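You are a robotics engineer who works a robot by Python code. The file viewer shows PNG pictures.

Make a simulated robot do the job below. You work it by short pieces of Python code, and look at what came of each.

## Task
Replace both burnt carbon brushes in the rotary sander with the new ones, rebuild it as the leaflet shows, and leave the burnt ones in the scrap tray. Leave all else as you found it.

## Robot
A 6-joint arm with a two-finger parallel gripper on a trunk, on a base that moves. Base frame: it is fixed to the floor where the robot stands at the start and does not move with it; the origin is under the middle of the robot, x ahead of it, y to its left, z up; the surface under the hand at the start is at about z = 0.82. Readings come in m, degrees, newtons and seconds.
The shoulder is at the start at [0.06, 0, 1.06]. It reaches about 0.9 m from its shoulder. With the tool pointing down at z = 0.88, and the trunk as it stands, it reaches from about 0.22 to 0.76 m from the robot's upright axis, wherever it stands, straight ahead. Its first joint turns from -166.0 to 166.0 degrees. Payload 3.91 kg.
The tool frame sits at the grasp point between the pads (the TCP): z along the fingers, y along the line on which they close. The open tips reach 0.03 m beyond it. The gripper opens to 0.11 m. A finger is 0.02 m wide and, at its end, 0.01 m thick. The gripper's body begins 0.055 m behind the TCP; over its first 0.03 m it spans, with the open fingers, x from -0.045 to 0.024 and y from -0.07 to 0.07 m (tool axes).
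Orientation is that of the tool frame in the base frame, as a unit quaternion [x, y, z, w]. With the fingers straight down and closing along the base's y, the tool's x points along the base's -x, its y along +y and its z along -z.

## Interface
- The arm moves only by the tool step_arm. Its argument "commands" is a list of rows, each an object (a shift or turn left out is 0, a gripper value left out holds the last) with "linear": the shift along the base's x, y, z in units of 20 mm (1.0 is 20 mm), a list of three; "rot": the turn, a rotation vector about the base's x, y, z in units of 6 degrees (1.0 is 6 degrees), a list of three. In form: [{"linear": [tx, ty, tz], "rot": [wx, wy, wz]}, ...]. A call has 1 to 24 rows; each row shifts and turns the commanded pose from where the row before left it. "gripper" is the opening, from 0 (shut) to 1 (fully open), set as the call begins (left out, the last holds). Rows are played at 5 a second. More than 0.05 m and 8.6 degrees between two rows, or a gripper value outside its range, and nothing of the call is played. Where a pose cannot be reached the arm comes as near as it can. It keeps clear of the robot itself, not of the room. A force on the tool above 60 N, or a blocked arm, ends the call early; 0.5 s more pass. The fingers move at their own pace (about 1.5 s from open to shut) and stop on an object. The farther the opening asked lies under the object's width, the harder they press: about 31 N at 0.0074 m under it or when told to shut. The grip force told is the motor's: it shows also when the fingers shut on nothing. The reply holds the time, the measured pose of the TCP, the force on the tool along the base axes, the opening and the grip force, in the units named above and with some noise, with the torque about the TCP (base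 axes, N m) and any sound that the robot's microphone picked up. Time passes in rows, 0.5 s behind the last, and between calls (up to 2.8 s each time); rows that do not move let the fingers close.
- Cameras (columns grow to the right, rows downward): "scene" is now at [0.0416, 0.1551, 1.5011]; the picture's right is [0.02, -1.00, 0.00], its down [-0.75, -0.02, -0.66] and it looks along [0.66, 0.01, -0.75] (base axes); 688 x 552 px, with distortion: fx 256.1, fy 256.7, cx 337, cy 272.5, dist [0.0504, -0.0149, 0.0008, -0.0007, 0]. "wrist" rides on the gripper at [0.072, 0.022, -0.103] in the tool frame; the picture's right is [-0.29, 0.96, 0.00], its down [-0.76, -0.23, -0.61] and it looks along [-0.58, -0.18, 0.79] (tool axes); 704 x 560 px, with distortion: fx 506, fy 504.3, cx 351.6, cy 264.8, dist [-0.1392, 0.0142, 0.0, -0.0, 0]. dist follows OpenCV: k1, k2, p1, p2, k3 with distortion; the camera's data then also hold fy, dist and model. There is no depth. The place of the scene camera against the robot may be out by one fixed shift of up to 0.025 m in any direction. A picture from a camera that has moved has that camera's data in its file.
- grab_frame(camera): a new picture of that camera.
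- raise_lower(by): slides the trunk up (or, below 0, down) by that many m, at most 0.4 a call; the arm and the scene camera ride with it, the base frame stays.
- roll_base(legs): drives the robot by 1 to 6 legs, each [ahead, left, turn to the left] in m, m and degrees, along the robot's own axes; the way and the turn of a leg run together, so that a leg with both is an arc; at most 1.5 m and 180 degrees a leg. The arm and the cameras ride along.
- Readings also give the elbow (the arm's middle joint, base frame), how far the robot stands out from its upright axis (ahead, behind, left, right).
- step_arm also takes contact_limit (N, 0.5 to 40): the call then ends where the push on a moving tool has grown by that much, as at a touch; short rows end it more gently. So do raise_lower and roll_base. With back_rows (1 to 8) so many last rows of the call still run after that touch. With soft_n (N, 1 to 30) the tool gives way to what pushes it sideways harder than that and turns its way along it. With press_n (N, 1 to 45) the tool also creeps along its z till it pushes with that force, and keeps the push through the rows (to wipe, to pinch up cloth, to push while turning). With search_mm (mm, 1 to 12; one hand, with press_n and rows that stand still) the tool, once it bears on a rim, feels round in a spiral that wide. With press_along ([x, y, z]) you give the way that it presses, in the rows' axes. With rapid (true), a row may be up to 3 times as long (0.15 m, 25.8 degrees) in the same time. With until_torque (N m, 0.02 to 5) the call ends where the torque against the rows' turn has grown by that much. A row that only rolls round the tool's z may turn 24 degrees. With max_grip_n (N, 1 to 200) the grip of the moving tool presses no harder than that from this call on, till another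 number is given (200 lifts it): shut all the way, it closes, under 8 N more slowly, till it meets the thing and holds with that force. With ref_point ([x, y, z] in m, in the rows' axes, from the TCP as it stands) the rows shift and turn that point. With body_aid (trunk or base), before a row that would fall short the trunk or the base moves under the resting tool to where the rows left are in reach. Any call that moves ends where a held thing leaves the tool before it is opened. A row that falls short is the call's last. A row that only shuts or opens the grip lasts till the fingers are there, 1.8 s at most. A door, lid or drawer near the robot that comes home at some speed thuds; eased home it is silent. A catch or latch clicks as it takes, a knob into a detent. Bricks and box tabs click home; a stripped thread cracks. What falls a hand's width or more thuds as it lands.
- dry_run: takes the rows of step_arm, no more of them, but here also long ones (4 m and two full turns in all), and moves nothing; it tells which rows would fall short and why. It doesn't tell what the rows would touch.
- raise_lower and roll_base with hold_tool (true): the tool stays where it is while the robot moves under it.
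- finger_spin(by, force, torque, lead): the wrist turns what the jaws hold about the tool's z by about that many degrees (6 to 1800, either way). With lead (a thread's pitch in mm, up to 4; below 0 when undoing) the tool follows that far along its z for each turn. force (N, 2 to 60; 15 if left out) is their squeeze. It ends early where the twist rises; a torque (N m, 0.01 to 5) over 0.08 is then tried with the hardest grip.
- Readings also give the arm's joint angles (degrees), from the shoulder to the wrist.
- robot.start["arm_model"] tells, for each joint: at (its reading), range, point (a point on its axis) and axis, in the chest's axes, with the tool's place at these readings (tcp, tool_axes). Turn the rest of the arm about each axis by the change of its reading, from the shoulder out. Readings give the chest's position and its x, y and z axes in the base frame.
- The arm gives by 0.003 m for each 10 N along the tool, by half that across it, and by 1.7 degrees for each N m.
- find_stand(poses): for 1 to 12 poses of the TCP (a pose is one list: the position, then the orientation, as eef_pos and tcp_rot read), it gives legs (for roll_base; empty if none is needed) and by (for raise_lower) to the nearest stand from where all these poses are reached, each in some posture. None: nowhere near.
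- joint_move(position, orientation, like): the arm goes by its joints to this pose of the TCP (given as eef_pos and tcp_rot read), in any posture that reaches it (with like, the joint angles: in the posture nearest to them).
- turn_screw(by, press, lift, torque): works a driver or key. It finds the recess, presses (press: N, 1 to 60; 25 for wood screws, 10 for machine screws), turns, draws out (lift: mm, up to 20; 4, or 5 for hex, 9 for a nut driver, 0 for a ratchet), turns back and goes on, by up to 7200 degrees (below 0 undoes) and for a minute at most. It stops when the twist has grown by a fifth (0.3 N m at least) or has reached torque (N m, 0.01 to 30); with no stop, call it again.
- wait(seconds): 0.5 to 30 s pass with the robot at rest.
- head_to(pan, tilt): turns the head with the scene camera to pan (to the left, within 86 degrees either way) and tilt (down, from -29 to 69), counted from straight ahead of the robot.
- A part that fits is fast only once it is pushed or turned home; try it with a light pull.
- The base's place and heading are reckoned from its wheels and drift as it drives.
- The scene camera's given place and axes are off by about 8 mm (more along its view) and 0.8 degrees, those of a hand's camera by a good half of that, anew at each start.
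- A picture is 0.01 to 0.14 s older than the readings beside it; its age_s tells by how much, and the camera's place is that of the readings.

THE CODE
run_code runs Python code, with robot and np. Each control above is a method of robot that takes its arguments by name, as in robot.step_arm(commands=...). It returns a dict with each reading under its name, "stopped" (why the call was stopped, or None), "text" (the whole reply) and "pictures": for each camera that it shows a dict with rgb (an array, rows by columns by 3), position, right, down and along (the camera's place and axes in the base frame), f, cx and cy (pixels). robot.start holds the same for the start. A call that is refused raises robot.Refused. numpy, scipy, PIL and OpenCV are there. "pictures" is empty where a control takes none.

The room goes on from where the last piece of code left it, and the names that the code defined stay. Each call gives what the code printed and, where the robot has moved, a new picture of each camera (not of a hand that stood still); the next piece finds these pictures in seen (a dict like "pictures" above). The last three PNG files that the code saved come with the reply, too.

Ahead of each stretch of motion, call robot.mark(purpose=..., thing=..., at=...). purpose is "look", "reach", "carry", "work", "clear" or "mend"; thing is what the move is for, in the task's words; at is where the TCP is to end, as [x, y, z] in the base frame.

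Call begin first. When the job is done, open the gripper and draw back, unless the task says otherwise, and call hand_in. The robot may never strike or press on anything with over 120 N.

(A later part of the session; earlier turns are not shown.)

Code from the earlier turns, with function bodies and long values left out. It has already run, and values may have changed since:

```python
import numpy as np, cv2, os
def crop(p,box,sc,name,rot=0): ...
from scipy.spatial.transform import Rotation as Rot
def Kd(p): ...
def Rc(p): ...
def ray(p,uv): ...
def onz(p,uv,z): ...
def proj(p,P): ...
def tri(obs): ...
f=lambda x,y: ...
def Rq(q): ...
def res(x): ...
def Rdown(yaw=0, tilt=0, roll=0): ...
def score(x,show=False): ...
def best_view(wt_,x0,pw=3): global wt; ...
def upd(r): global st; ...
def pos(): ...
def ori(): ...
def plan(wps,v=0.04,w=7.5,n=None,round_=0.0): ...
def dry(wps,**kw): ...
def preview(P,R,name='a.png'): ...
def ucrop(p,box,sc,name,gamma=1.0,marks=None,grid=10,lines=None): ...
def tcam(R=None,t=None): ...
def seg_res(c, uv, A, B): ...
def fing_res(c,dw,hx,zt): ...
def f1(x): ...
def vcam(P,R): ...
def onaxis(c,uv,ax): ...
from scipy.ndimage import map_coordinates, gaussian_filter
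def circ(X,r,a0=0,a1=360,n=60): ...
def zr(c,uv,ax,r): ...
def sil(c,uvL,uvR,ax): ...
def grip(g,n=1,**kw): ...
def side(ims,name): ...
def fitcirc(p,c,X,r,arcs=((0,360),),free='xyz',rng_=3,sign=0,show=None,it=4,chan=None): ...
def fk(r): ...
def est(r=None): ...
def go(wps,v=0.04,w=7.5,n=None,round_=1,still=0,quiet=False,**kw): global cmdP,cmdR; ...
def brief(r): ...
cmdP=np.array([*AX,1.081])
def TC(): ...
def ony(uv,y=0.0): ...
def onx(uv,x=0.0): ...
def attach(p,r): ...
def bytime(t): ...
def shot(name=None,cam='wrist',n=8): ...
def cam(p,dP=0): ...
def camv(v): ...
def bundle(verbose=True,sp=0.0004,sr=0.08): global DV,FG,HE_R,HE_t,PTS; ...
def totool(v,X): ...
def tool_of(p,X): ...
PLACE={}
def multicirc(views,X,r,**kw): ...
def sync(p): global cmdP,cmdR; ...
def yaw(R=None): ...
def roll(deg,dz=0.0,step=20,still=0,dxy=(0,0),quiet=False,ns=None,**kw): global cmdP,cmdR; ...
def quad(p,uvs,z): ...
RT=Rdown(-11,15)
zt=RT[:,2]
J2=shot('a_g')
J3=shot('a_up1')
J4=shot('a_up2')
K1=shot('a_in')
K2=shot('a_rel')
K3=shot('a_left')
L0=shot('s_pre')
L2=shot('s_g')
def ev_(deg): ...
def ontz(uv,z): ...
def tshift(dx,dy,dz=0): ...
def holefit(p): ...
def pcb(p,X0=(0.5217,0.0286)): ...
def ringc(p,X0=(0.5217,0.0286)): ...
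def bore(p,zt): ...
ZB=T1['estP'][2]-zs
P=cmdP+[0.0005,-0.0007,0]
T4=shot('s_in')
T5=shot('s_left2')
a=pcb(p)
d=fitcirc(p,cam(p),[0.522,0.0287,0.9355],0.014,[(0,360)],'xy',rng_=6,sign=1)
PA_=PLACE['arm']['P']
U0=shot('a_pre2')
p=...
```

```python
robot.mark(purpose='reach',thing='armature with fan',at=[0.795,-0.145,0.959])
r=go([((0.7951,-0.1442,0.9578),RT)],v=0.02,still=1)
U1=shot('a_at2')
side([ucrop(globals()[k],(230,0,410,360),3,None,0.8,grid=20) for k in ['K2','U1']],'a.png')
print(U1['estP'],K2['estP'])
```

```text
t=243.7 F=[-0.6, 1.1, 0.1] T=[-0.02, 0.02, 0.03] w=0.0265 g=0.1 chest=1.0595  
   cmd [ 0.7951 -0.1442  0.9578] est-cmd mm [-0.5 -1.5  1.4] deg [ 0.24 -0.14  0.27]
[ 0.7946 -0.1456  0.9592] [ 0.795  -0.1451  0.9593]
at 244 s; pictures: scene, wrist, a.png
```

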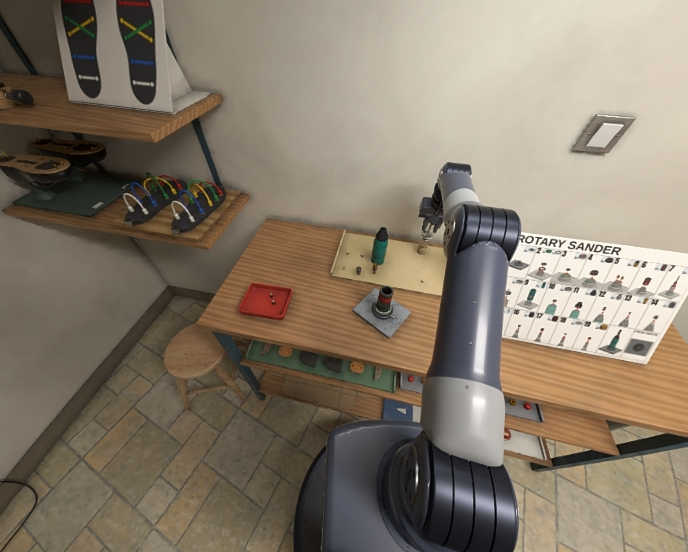

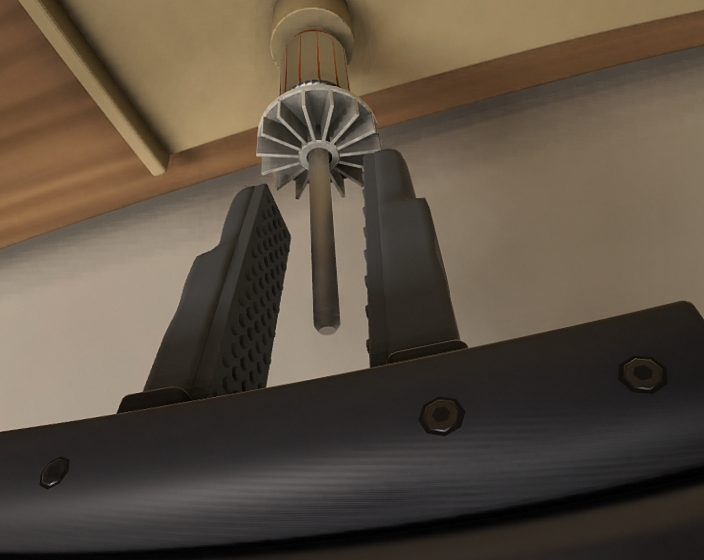

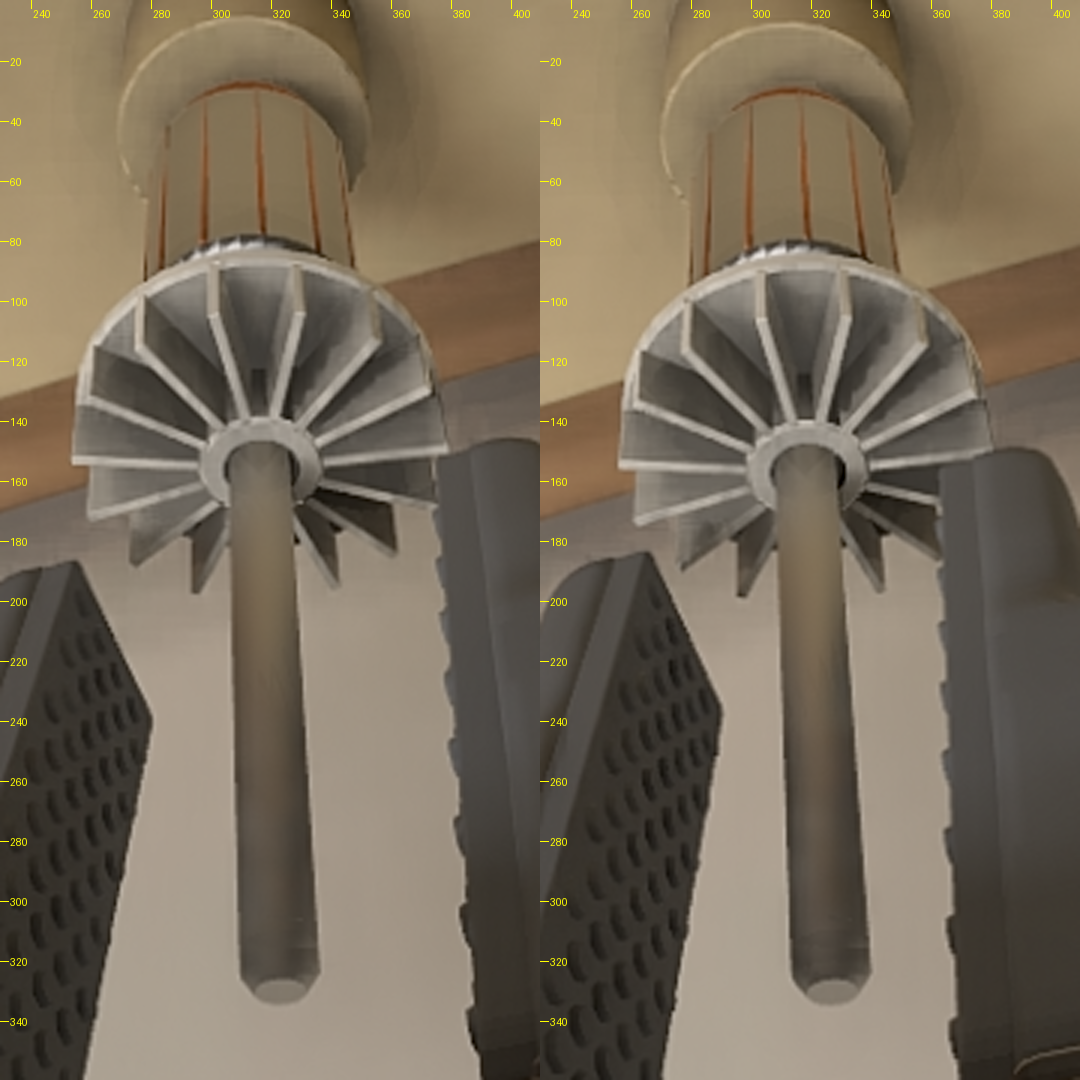

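```python
r=grip(0.0,max_grip_n=200)
U2=shot('a_g2')
print(U2['estP'])
if 0.004<r['width']<0.007:
    robot.mark(purpose='carry',thing='armature with fan',at=[0.5215,0.029,0.996])
    r=go([(cmdP+[0.0002,0.0002,0.034],RT)],v=0.012,contact_limit=8)
    if not r['stopped']:
        r=go([((0.79,-0.141,1.010),RT),((0.74,-0.117,1.047),RT),((0.60,-0.024,1.095),RT),((0.5215,0.030,1.1),RT)],v=0.04,still=2)
        U3=shot('a_hov2'); print(U3['estP'])
        side([ucrop(globals()[k],(230,0,410,200),3,None,0.8,grid=20) for k in ['J4','U2','U3']],'a.png')
```

```text
t=244.5 F=[0.0, 0.3, -0.9] T=[-0.01, 0.01, 0.01] w=0.0052 g=31.4 chest=1.0595 {'mean force': [0.12, 0.35, -0.04]} 
[ 0.7944 -0.1455  0.9588]
t=246.3 F=[0.5, -0.1, -1.4] T=[0.03, 0.02, -0.03] w=0.0052 g=30.5 chest=1.0595  
   cmd [ 0.7953 -0.144   0.9918] est-cmd mm [-0.7 -1.6  0.9] deg [ 0.26 -0.15  0.16]
t=249.4 F=[-0.4, -0.3, -1.6] T=[0.03, 0.01, -0.01] w=0.0052 g=30.7 chest=1.0597 {'mean force': [-0.45, 0.09, -1.52]} 
   cmd [0.5215 0.03   1.1   ] est-cmd mm [-2.3 -2.5  0.3] deg [ 0.25 -0.26  0.16]
[0.5192 0.0273 1.1003]
at 249 s; pictures: scene, wrist, a.png
```

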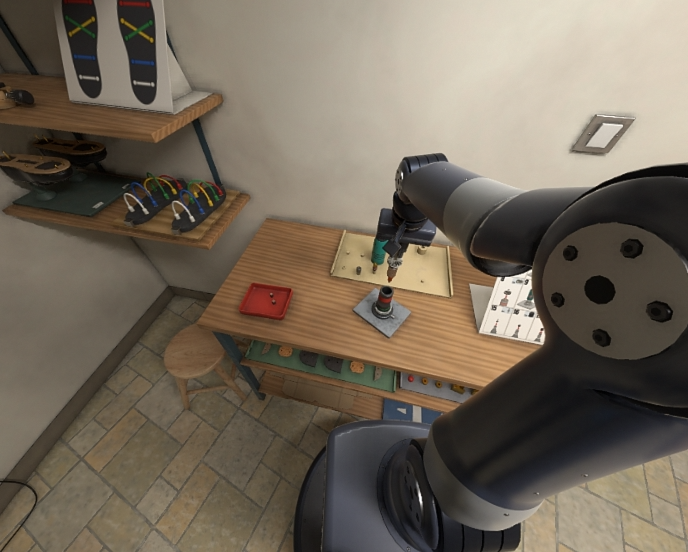

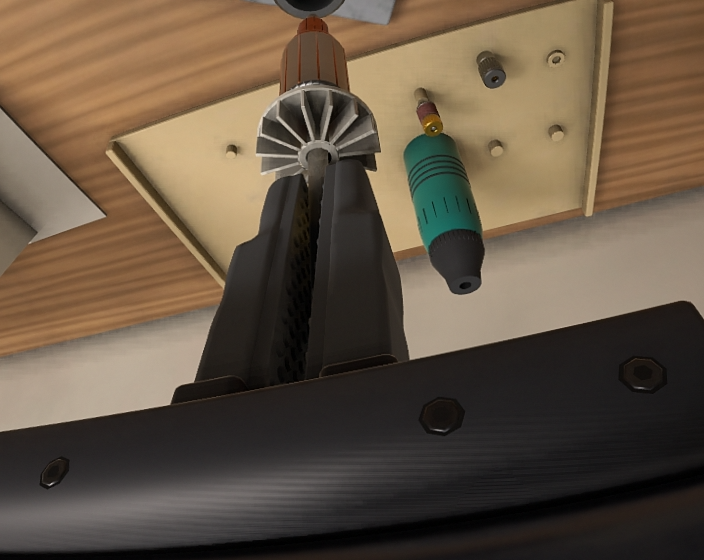

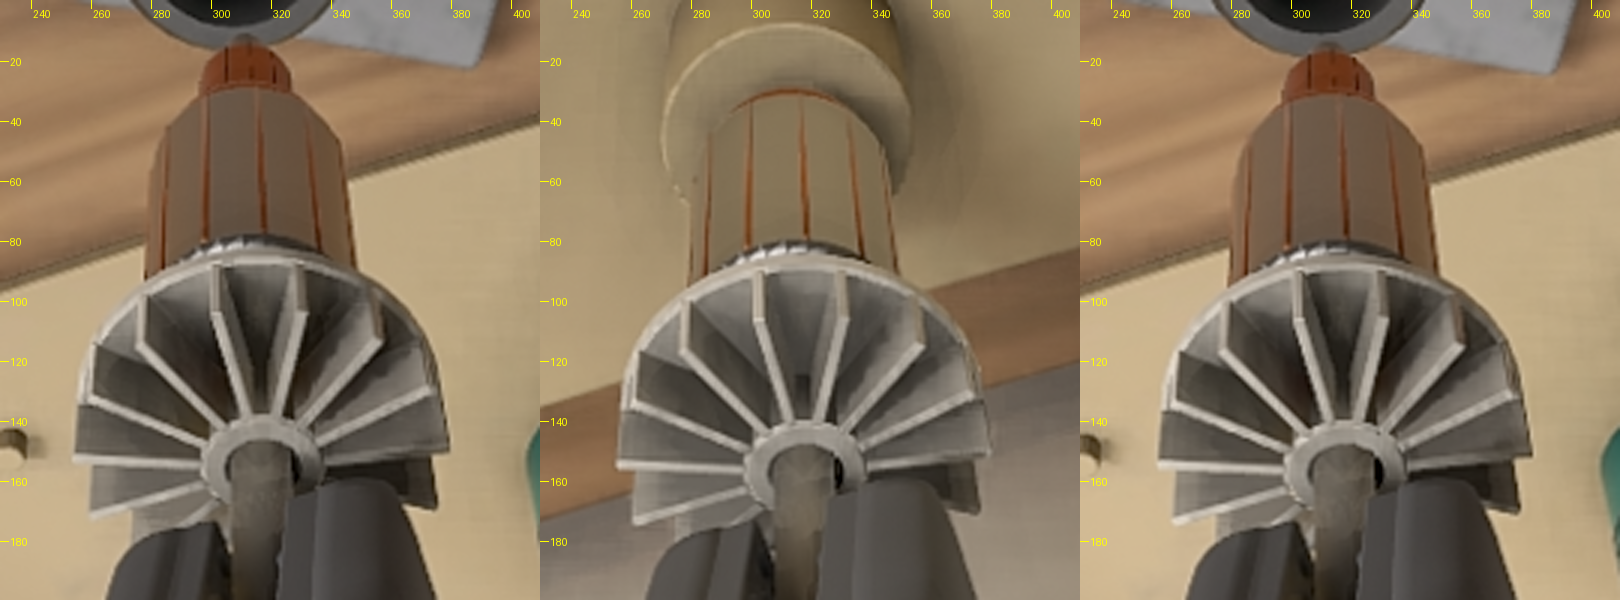

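```python
def align(pa,pb,box,mask=None):
    x0,y0,x1,y1=box
    A=cv2.cvtColor(pa['f32'],cv2.COLOR_RGB2GRAY);B=cv2.cvtColor(pb['f32'],cv2.COLOR_RGB2GRAY)
    A=gaussian_filter(A,0.7)-gaussian_filter(A,4);B=gaussian_filter(B,0.7)-gaussian_filter(B,4)
    yy,xx=np.mgrid[y0:y1,x0:x1]; a=A[y0:y1,x0:x1]; a=(a-a.mean())/a.std()
    def sc(d):
        b=map_coordinates(B,[yy+d[1],xx+d[0]],order=1,mode='nearest'); return -((b-b.mean())/b.std()*a).mean()
    best=min(((sc((i,j)),i,j) for i in range(-12,13) for j in range(-12,13)))
    from scipy.optimize import minimize
    so=minimize(sc,np.array(best[1:],float)+0.2,method='Nelder-Mead',options=dict(initial_simplex=np.array(best[1:],float)+np.array([[0,0],[.5,0],[0,.5]])))
    return so.x.round(2),round(-so.fun,2)
for nm,box in dict(hub=(292,132,340,158),fan=(270,88,365,140),core=(280,26,345,70),comm=(294,15,330,32)).items():
    print(nm,align(J4,U3,box),align(J4,K1,box))
for nm,box in dict(stat=(270,0,345,12),plate=(345,0,400,30),spindle=(470,45,510,92),peg=(540,120,570,145),peg2=(220,135,245,165)).items():
    print(nm,align(J4,U3,box))
for p in [J4,J3,J2,U3]: print(p['estP'].round(4),np.degrees(Rot.from_matrix(p['estR']@RT.T).as_rotvec()).round(2))
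side([ucrop(globals()[k],(260,0,360,60),8,None,0.8,grid=10) for k in ['J4','U3']],'a.png')
```

```text
hub (array([0.76, 1.63]), np.float64(0.97)) (array([-0.08, -0.05]), np.float64(0.99))
fan (array([0.67, 1.71]), np.float64(0.98)) (array([-0.12, -0.13]), np.float64(0.94))
core (array([0.91, 2.26]), np.float64(0.98)) (array([-0.09,  7.91]), np.float64(0.29))
comm (array([0.96, 2.37]), np.float64(0.98)) (array([5.61, 2.39]), np.float64(0.35))
stat (array([2.03, 2.42]), np.float64(0.98))
plate (array([-0.84,  2.15]), np.float64(0.97))
spindle (array([-1.21,  2.41]), np.float64(0.98))
peg (array([-2.2 ,  1.92]), np.float64(0.98))
peg2 (array([-2.08,  1.96]), np.float64(0.98))
[0.5216 0.0295 1.1034] [-0.1   0.14 -0.15]
[0.521  0.0296 1.0321] [-0.13  0.08 -0.12]
[0.5211 0.029  0.9966] [-0.16  0.13 -0.14]
[0.5192 0.0273 1.1003] [ 0.26 -0.22  0.14]
at 249 s; pictures: a.png
```

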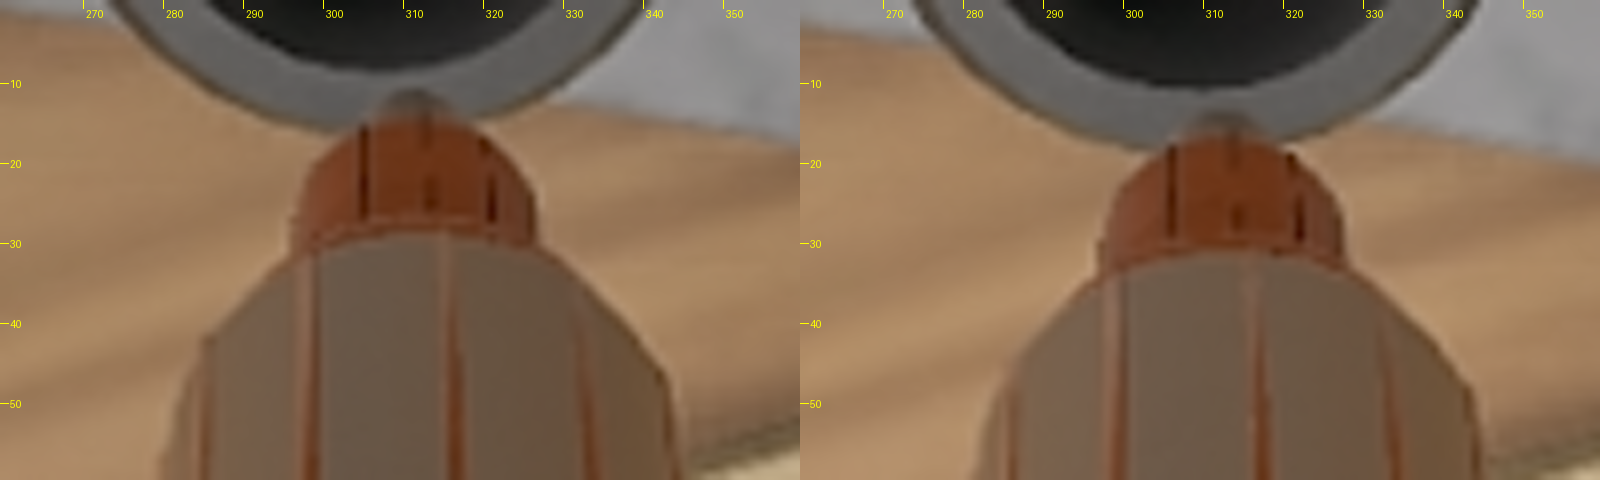

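```python
RT2=Rot.from_rotvec(np.radians([-0.35,0.65,0])).as_matrix()@RT
r=go([((0.5228,0.0315,1.065),RT2)],v=0.02,quiet=True)
r=go([((0.5228,0.0315,1.036),RT2)],v=0.01,still=2,contact_limit=3)
U4=shot('a_hov3')
print(U4['estP'],np.degrees(Rot.from_matrix(U4['estR']@RT.T).as_rotvec()).round(2))
for nm,box in dict(hub=(292,132,340,158),fan=(270,88,365,140)).items(): print(nm,align(J4,U4,box))
side([ucrop(globals()[k],(245,0,385,130),6,None,0.7,grid=10) for k in ['J3','U4']],'a.png')
```

```text
t=251.9 F=[0.0, 0.0, -1.5] T=[-0.02, -0.01, 0.02] w=0.0052 g=31.0 chest=1.0597 {'mean force': [0.08, 0.0, -1.5]} 
   cmd [0.5228 0.0315 1.036 ] est-cmd mm [-1.3 -1.4  0.4] deg [-0.13 -0.02  0.17]
[0.5218 0.0301 1.0365] [-0.4   0.64  0.19]
hub (array([0.73, 1.65]), np.float64(0.97))
fan (array([0.62, 1.71]), np.float64(0.97))
at 252 s; pictures: scene, wrist, a.png
```

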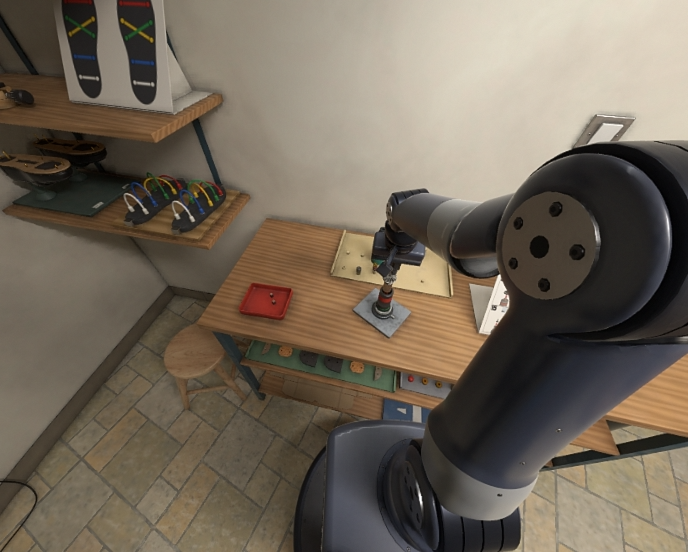

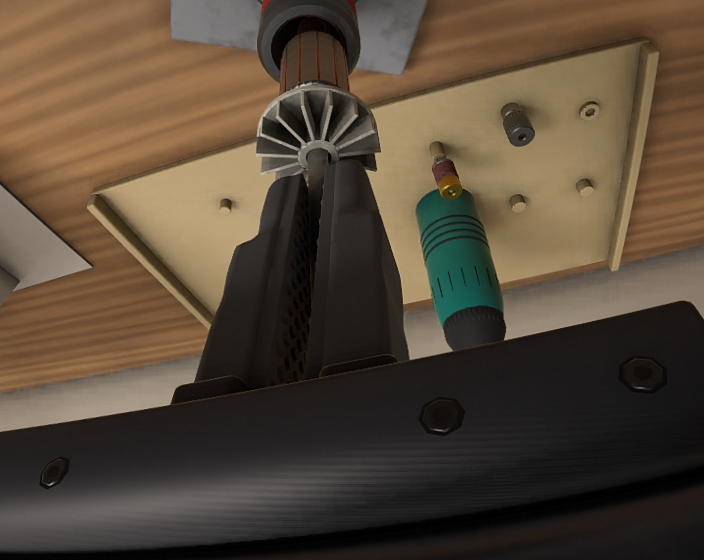

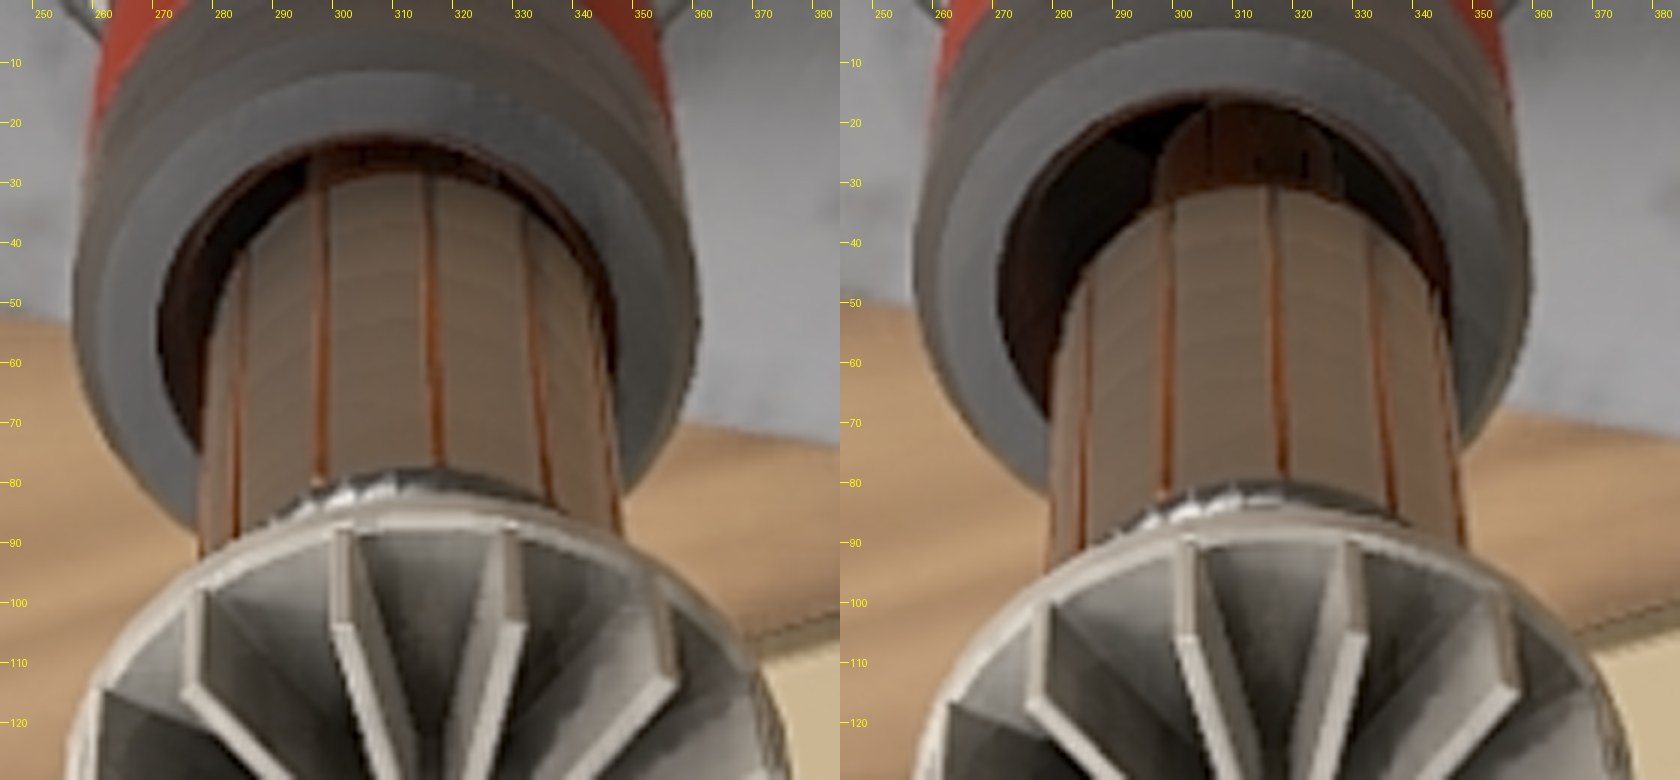

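```python
res={}
for k in ['J3','U4']:
    p=globals()[k]; c=cam(p)
    b=fitcirc(p,c,(0.5224,0.0292,0.9355),0.014,[(90,270)],'xyz',rng_=4,sign=1)
    b2=fitcirc(p,c,(0.5224,0.0292,0.9355),0.014,[(90,270)],'xy',rng_=4,sign=1)
    o=fitcirc(p,c,(0.5224,0.0292,0.9355),0.0176,[(60,300)],'xyr',rng_=3,sign=-1)
    print(k,'bore',b[0].round(4),b[1:],'\n   ',b2[0].round(4),b2[1:],'\n  outer',o[0].round(4),o[1:])
    res[k]=b2[0]
p=J2;c=cam(p)
o=fitcirc(p,c,(0.5224,0.0292,0.9355),0.0176,[(110,250)],'xy',rng_=3,sign=-1); print('J2 outer',o)
# armature rings
for k in ['J2','J3','J4','U3','U4']:
    p=globals()[k]; c=cam(p); P=p['estP']
    fan=fitcirc(p,c,(P[0]+0.001,P[1],P[2]-0.0525),0.018,[(100,260)],'xyz',rng_=5,sign=-1)
    print(k,'fan',fan[0].round(4),fan[1:])
print({k:v for k,v in PTS.items()})
```

```text
J3 bore [0.5208 0.0285 0.9369 0.014 ] (0.10110445335956261, 41) 
    [0.5213 0.0281 0.9355 0.014 ] (0.1832475639766928, 41) 
  outer [0.5214 0.0281 0.9355 0.0177] (0.10215905362146759, 51)
U4 bore [0.5202 0.0286 0.9367 0.014 ] (0.1073867711676414, 39) 
    [0.5207 0.0282 0.9355 0.014 ] (0.10864329192684123, 38) 
  outer [0.5208 0.0282 0.9355 0.0177] (0.10725244702514117, 50)
J2 outer (array([0.5224, 0.0296, 0.9355, 0.0176]), 0.36180076071708717, 12)
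J2 fan [0.5205 0.03   0.9488 0.018 ] (0.11086318442205867, 33)
J3 fan [0.52   0.0308 0.9851 0.018 ] (0.10008453952381019, 26)
J4 fan [0.5237 0.0281 1.0504 0.018 ] (0.43003365991394255, 21)
U3 fan [0.5274 0.0231 1.0368 0.018 ] (0.42677780167952295, 25)
U4 fan [0.5208 0.0314 0.9903 0.018 ] (0.1613792906965788, 25)
{'holder': array([ 0.7958, -0.1447,  0.8539]), 'p5': array([ 0.648 , -0.1213,  0.838 ]), 'rimNR': array([ 0.5873, -0.2021,  0.841 ]), 'b2': array([ 0.7594, -0.1439,  0.8441]), 'p3': array([0.6997, 0.148 , 0.8327]), 'b1': array([0.6783, 0.1736, 0.8441]), 'p1': array([0.773 , 0.1339, 0.8384]), 'p2': array([0.7645, 0.0805, 0.8365]), 'nut': array([0.5208, 0.0277, 1.0692]), 'cone': array([0.5201, 0.0279, 1.006 ]), 'plateR': array([ 0.5212, -0.0629,  0.8331]), 'plateL': array([0.5206, 0.1178, 0.8331]), 'plateF': array([0.6105, 0.0418, 0.8331]), 'p4': array([0.6799, 0.0403, 0.8413])}
at 252 s; pictures: none, as the robot has not moved
```

```python
def edge(p,v,u0,u1,sign=0):
    a=gaussian_filter(p['f32'],(1.0,0.5,0)); s_=np.arange(u0,u1,0.1)
    f=lambda u:np.stack([map_coordinates(a[...,ch],[np.full_like(u,v),u],order=3) for ch in range(3)],-1)
    g=f(s_+.5)-f(s_-.5); g=np.linalg.norm(g,axis=1) if sign==0 else sign*g.sum(1)
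    return s_[g.argmax()]
for k in ['J4','U3']:
    p=globals()[k]
    for v in (25,50,60,70,80,88):
        if v==25: L,R=edge(p,v,293,300),edge(p,v,323,330)
        else: L,R=edge(p,v,275,284),edge(p,v,341,352)
        q=J2 if k=='J4' else U4
        print(k,v,round(L,1),round(R,1),'as seen from',('J2' if k=='J4' else 'U4'),np.round(sil(cam(q),(L,v),(R,v),(0.5208,0.0282)),2),np.round(sil(cam(J3),(L,v),(R,v),(0.5213,0.0281)),2))
p=J2;c=cam(p)
for z0,r0,sg in [(0.9355,0.0177,-1)]:
    o=fitcirc(p,c,(0.5213,0.0282,z0),r0,[(100,260)],'xy',rng_=3,sign=sg); print(o)
for v in (20,30,40,50,60,70,80,90): 
    L,R=edge(J2,v,250,266),edge(J2,v,355,375); print(v,L,R,np.round(sil(c,(L,v),(R,v),(0.5213,0.0282)),2))
ucrop(J2,(235,0,395,180),6,'a.png',0.6,lines=[proj(c,o[0][:3]+0.0177*np.c_[np.cos(np.arange(0,6.3,.05)),np.sin(np.arange(0,6.3,.05)),0*np.arange(0,6.3,.05)])]);
```

```text
J4 25 296.8 326.5 as seen from J2 [11.78 -0.96] [11.88 -1.3 ]
J4 50 281.6 343.5 as seen from J2 [22.74 -1.03] [22.93 -1.35]
J4 60 279.3 345.3 as seen from J2 [23.58 -0.84] [23.78 -1.15]
J4 70 283.4 346.4 as seen from J2 [21.95 -1.64] [22.13 -1.95]
J4 80 283.4 347.6 as seen from J2 [21.8  -1.73] [21.99 -2.03]
J4 88 277.6 348.6 as seen from J2 [23.62 -0.84] [23.82 -1.13]
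U3 25 298.6 326.7 as seen from U4 [11.22 -1.62] [11.24 -1.7 ]
U3 50 283.4 343.9 as seen from U4 [22.34 -1.87] [22.41 -1.75]
U3 60 280.8 345.7 as seen from U4 [23.3  -1.68] [23.39 -1.49]
U3 70 281.6 347.2 as seen from U4 [22.94 -2.02] [23.03 -1.77]
U3 80 283.9 348.1 as seen from U4 [21.89 -2.5 ] [21.99 -2.2 ]
U3 88 279.3 349.1 as seen from U4 [23.3  -1.85] [23.42 -1.5 ]
(array([0.5206, 0.0272, 0.9355, 0.0177]), 0.5220154524265053, 25)
20 250.2 358.30000000000075 [42.8   2.03]
30 254.49999999999974 364.8000000000022 [42.43  0.07]
40 258.5999999999995 361.7000000000015 [38.67 -0.03]
50 257.49999999999955 363.50000000000193 [38.65 -0.07]
60 256.39999999999964 365.5000000000024 [38.71 -0.15]
70 254.99999999999972 367.3000000000028 [38.81 -0.13]
80 253.99999999999977 368.50000000000307 [38.59 -0.08]
90 253.5999999999998 370.4000000000035 [38.42 -0.24]
at 252 s; pictures: a.png
```

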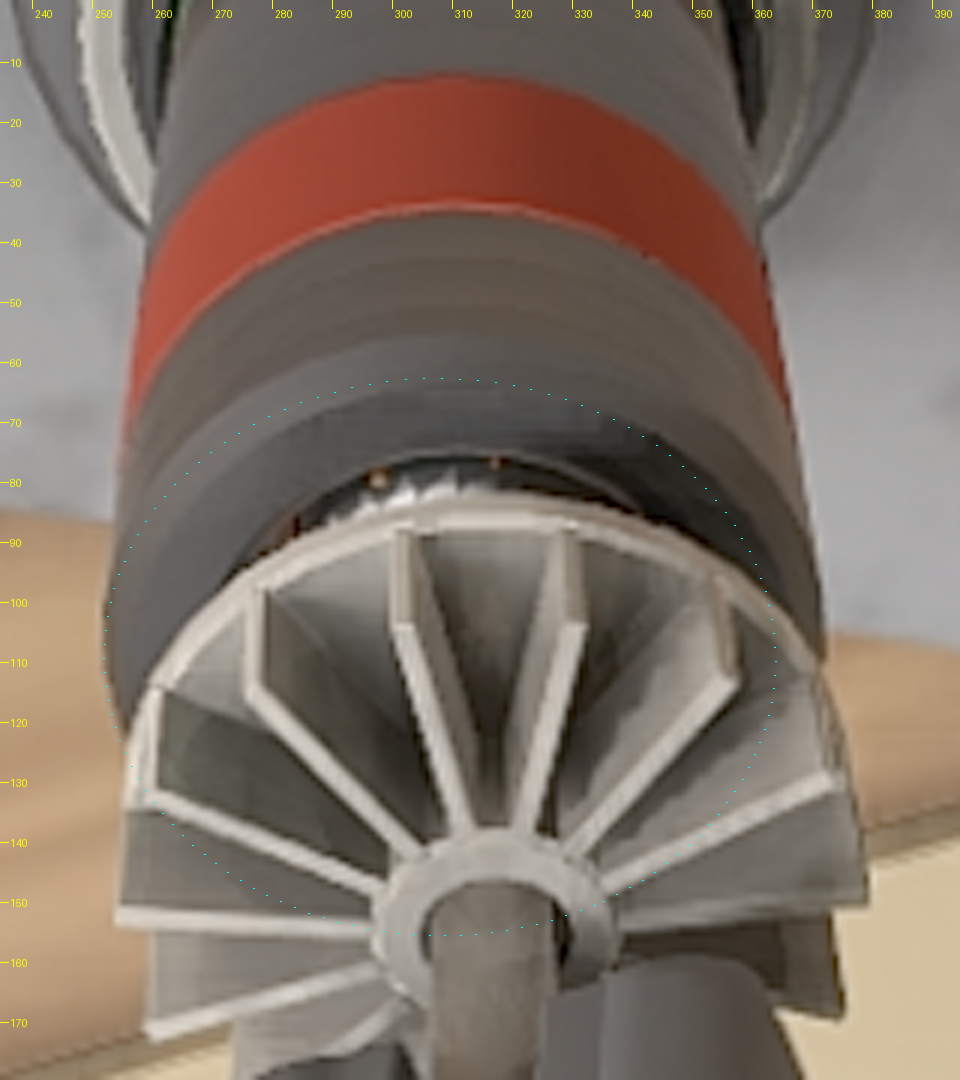

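```python
c=cam(J2)
b=fitcirc(J2,c,(0.5213,0.0282,0.9355),0.014,[(125,200)],'x',rng_=2,sign=1); print('J2 bore',b)
# red band edges as a common feature
for k in ['J2','J3','U4']:
    p=globals()[k]
    for z0 in ([0.9185] if k=='J2' else []):
        print(k,fitcirc(p,cam(p),(0.5213,0.0282,z0),0.0193,[(100,240)],'yz',rng_=8,chan=[1,-.5,-.5]))
S2=np.array([b[0][0],0.0283])
def inhand(L,sh):
    X=np.r_[S2+[0,0.0006],0.9966-L]; t=tool_of(J2,X); uv=proj(c,X[None])[0]+sh
    o,v=ray(c,uv); X2=o+v*(X[2]-o[2])/v[2]; return t,tool_of(J2,X2)
INH={}
for nm,L,sh in [('hub',0.0406,(0.75,1.64)),('core',0.097,(0.91,2.26)),('comm',0.118,(0.96,2.37))]:
    t0,t1=inhand(L,np.array(sh)); INH[nm]=t1
    print(nm,'U4 offset to bore mm',((U4['estP']+U4['estR']@t1-res['U4'][:3])*1e3).round(2),' J3',((J3['estP']+J3['estR']@t0-res['J3'][:3])*1e3).round(2))
```

```text
J2 bore (array([0.5218, 0.0282, 0.9355, 0.014 ]), 0.2869351868582772, 18)
J2 (array([0.5213, 0.0284, 0.9212, 0.0193]), 0.10317253313376509, 32)
hub U4 offset to bore mm [ 79.09 -43.56  59.89]  J3 [ 0.4   1.36 56.02]
core U4 offset to bore mm [154.18 -88.54   3.  ]  J3 [ 0.46  1.4  -0.38]
comm U4 offset to bore mm [ 182.   -105.26  -18.18]  J3 [  0.48   1.41 -21.38]
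at 252 s; pictures: none, as the robot has not moved
```

```python
def inhand(L,sh):
    X=np.r_[S2+[0,0.0006],0.9966-L]; t=tool_of(J2,X); uv=np.ravel(proj(c,X))+sh
    o,v=ray(c,uv); X2=o+v*(X[2]-o[2])/v[2]; return t,tool_of(J2,X2)
INH={}
for nm,L,sh in [('hub',0.0406,(0.75,1.64)),('core',0.097,(0.91,2.26)),('comm',0.118,(0.96,2.37))]:
    t0,t1=inhand(L,np.array(sh)); INH[nm]=t1
    print(nm,'U4 offset to bore mm',((U4['estP']+U4['estR']@t1-res['U4'][:3])*1e3).round(2),' J3',((J3['estP']+J3['estR']@t0-res['J3'][:3])*1e3).round(2))
```

```text
hub U4 offset to bore mm [ 2.15  1.41 60.38]  J3 [ 0.4   1.36 56.02]
core U4 offset to bore mm [1.96 1.12 3.98]  J3 [ 0.46  1.4  -0.38]
comm U4 offset to bore mm [  1.88   1.03 -17.02]  J3 [  0.48   1.41 -21.38]
at 252 s; pictures: none, as the robot has not moved
```

```python
r=go([(cmdP+[-0.0014,-0.0010,-0.001],RT2),(cmdP+[-0.0014,-0.0010,-0.006],RT2)],n=3,still=2,contact_limit=3)
U5=shot('a_hov4')
def armoff(p):
    b=fitcirc(p,cam(p),(0.521,0.0282,0.9355),0.014,[(90,230)],'xy',rng_=4,sign=1); print('bore',b)
    for nm,t1 in INH.items(): print(nm,((p['estP']+p['estR']@t1-b[0][:3])*1e3).round(2))
    print(align(J4,p,(270,88,365,140)))
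armoff(U5)
side([ucrop(globals()[k],(245,0,385,130),6,None,0.7,grid=10) for k in ['J3','U5']],'a.png')
```

```text
t=253.1 F=[-0.1, 0.4, -1.0] T=[-0.04, 0.05, -0.02] w=0.0052 g=30.5 chest=1.0597 {'mean force': [-0.19, -0.04, -2.15]} 
   cmd [0.5214 0.0305 1.03  ] est-cmd mm [-1.2 -1.6  0.6] deg [-0.14 -0.14  0.17]
bore (array([0.5205, 0.028 , 0.9355, 0.014 ]), 0.1061580628715271, 29)
hub [ 1.04  0.87 54.49]
core [ 0.94  0.54 -1.91]
comm [  0.88   0.43 -22.91]
(array([0.59, 1.72]), np.float64(0.98))
at 253 s; pictures: scene, wrist, a.png
```

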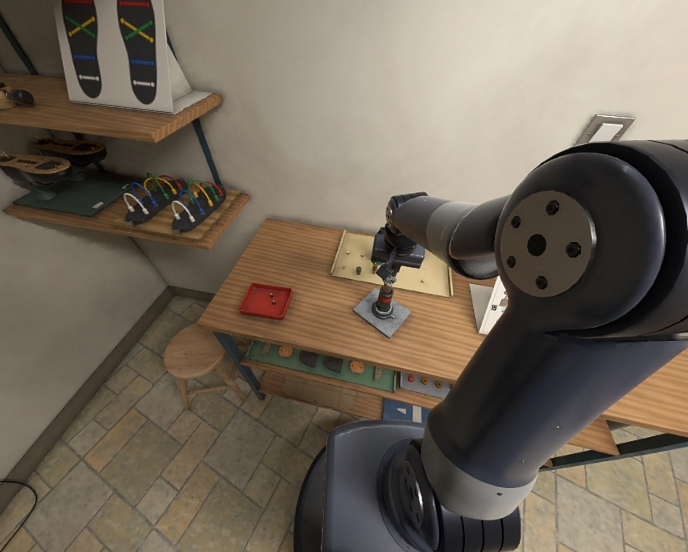

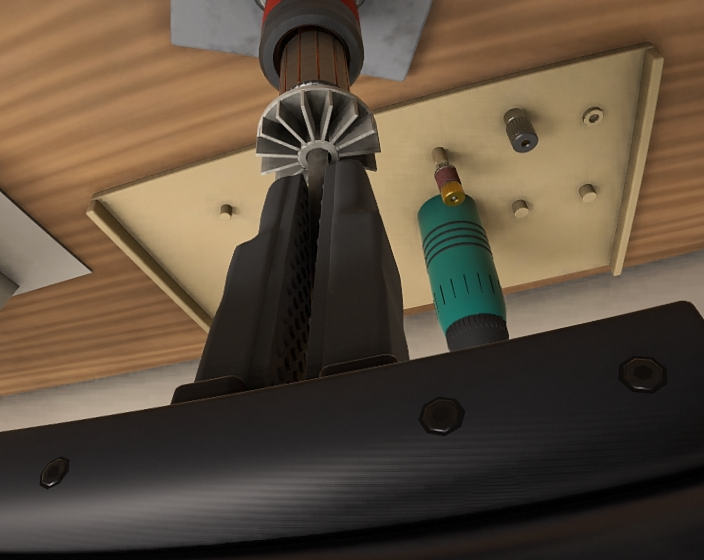

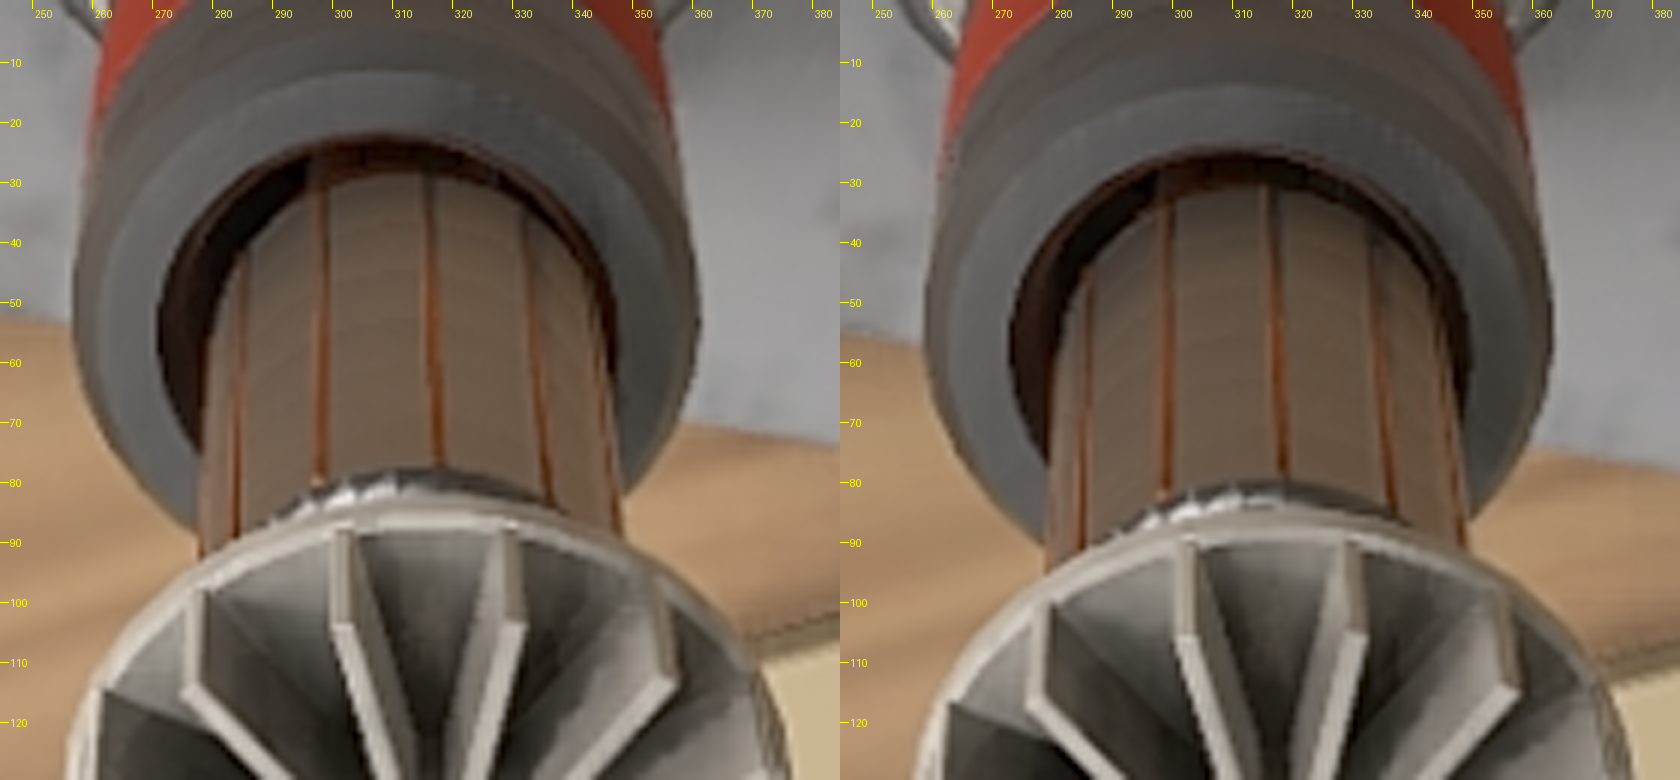

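```python
P=cmdP+[-0.0006,-0.0004,0]
r=go([((P[0],P[1],1.025),RT2),((P[0],P[1],0.9945),RT2)],v=0.003,round_=0,still=2,contact_limit=3.5)
U6=shot('a_in2'); print(U6['estP'],J2['estP'])
print(align(J4,U6,(270,88,365,140)))
side([ucrop(globals()[k],(235,0,395,180),5,None,0.7,grid=10) for k in ['J2','U6']],'a.png')
```

```text
t=256.4 F=[-0.1, -0.4, -1.5] T=[0.02, 0.0, -0.02] w=0.0052 g=31.1 chest=1.0597  STOP: stopped in row 14: the force on the tool changed by as much as was asked; the commanded pose now lies on the row's line, as far along as the tool got
   cmd [0.5208 0.0301 0.9974] est-cmd mm [-0.5 -1.2 -0. ] deg [-0.13 -0.02  0.17]
[0.5204 0.029  0.9974] [0.5211 0.029  0.9966]
(array([0.5 , 1.69]), np.float64(0.92))
at 256 s; pictures: scene, wrist, a.png
```

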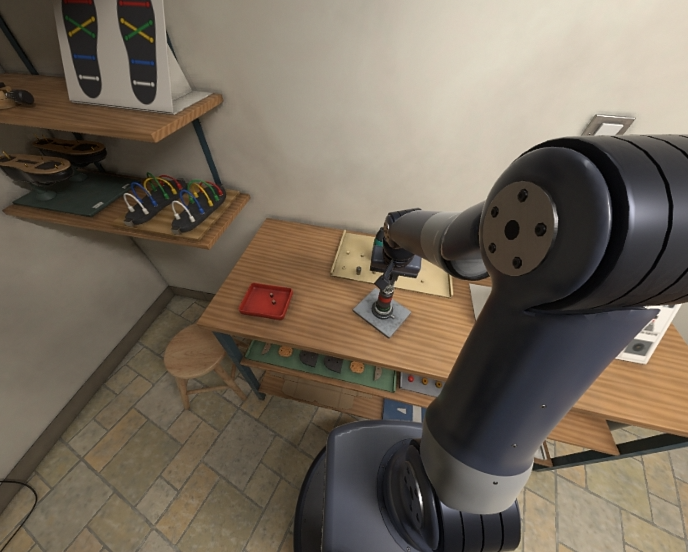

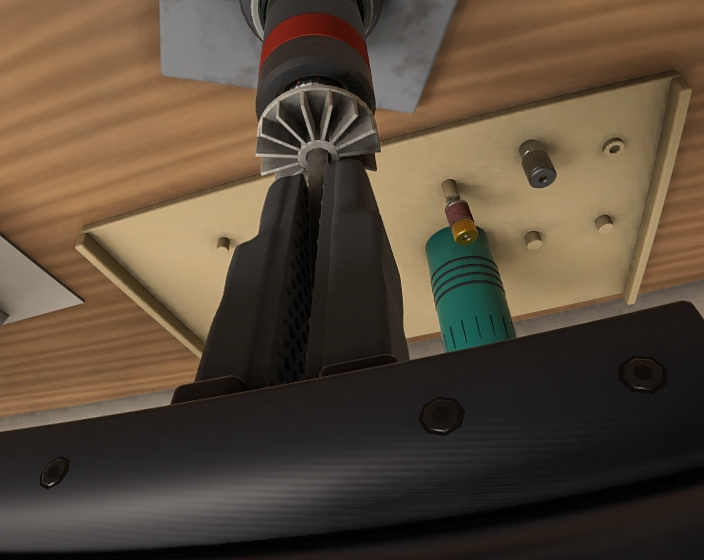

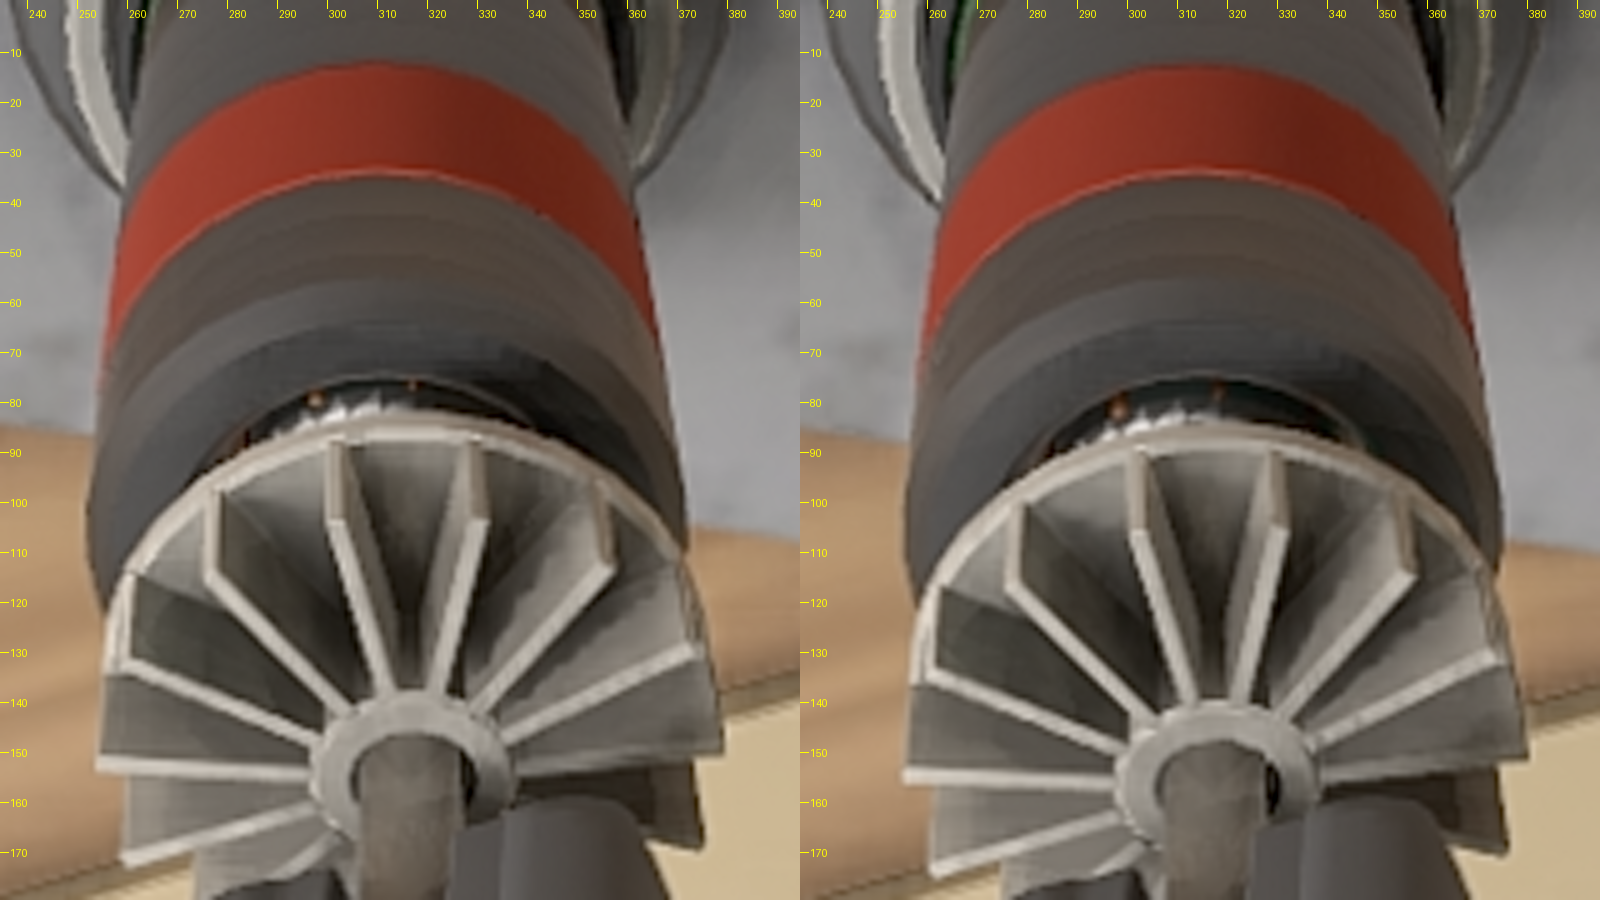

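```python
robot.mark(purpose='work',thing='armature with fan',at=[0.5208,0.029,0.996])
r=go([(cmdP+[0,0,-0.0035],RT2)],n=2,still=3)
U7=shot('a_in3'); print(U7['estP'],J2['estP'])
print(align(J4,U7,(270,88,365,140)), align(J2,U7,(275,5,345,45)), align(J2,U7,(290,55,330,78)))
side([ucrop(globals()[k],(235,0,395,180),5,None,0.7,grid=10) for k in ['J2','U7']],'a.png')
```

```text
t=257.4 F=[-0.4, 0.4, 7.1] T=[0.02, 0.15, 0.0] w=0.0052 g=31.2 chest=1.0598 {'mean force': [-0.98, -0.13, 7.91]} 
   cmd [0.5208 0.0301 0.9939] est-cmd mm [-0.4 -1.6  3.6] deg [-0.13 -0.02  0.17]
[0.5205 0.0286 0.9974] [0.5211 0.029  0.9966]
(array([0.47, 1.68]), np.float64(0.92)) (array([ 3.2 , -1.07]), np.float64(0.96)) (array([ 3.47, -0.83]), np.float64(0.81))
at 257 s; pictures: scene, wrist, a.png
```

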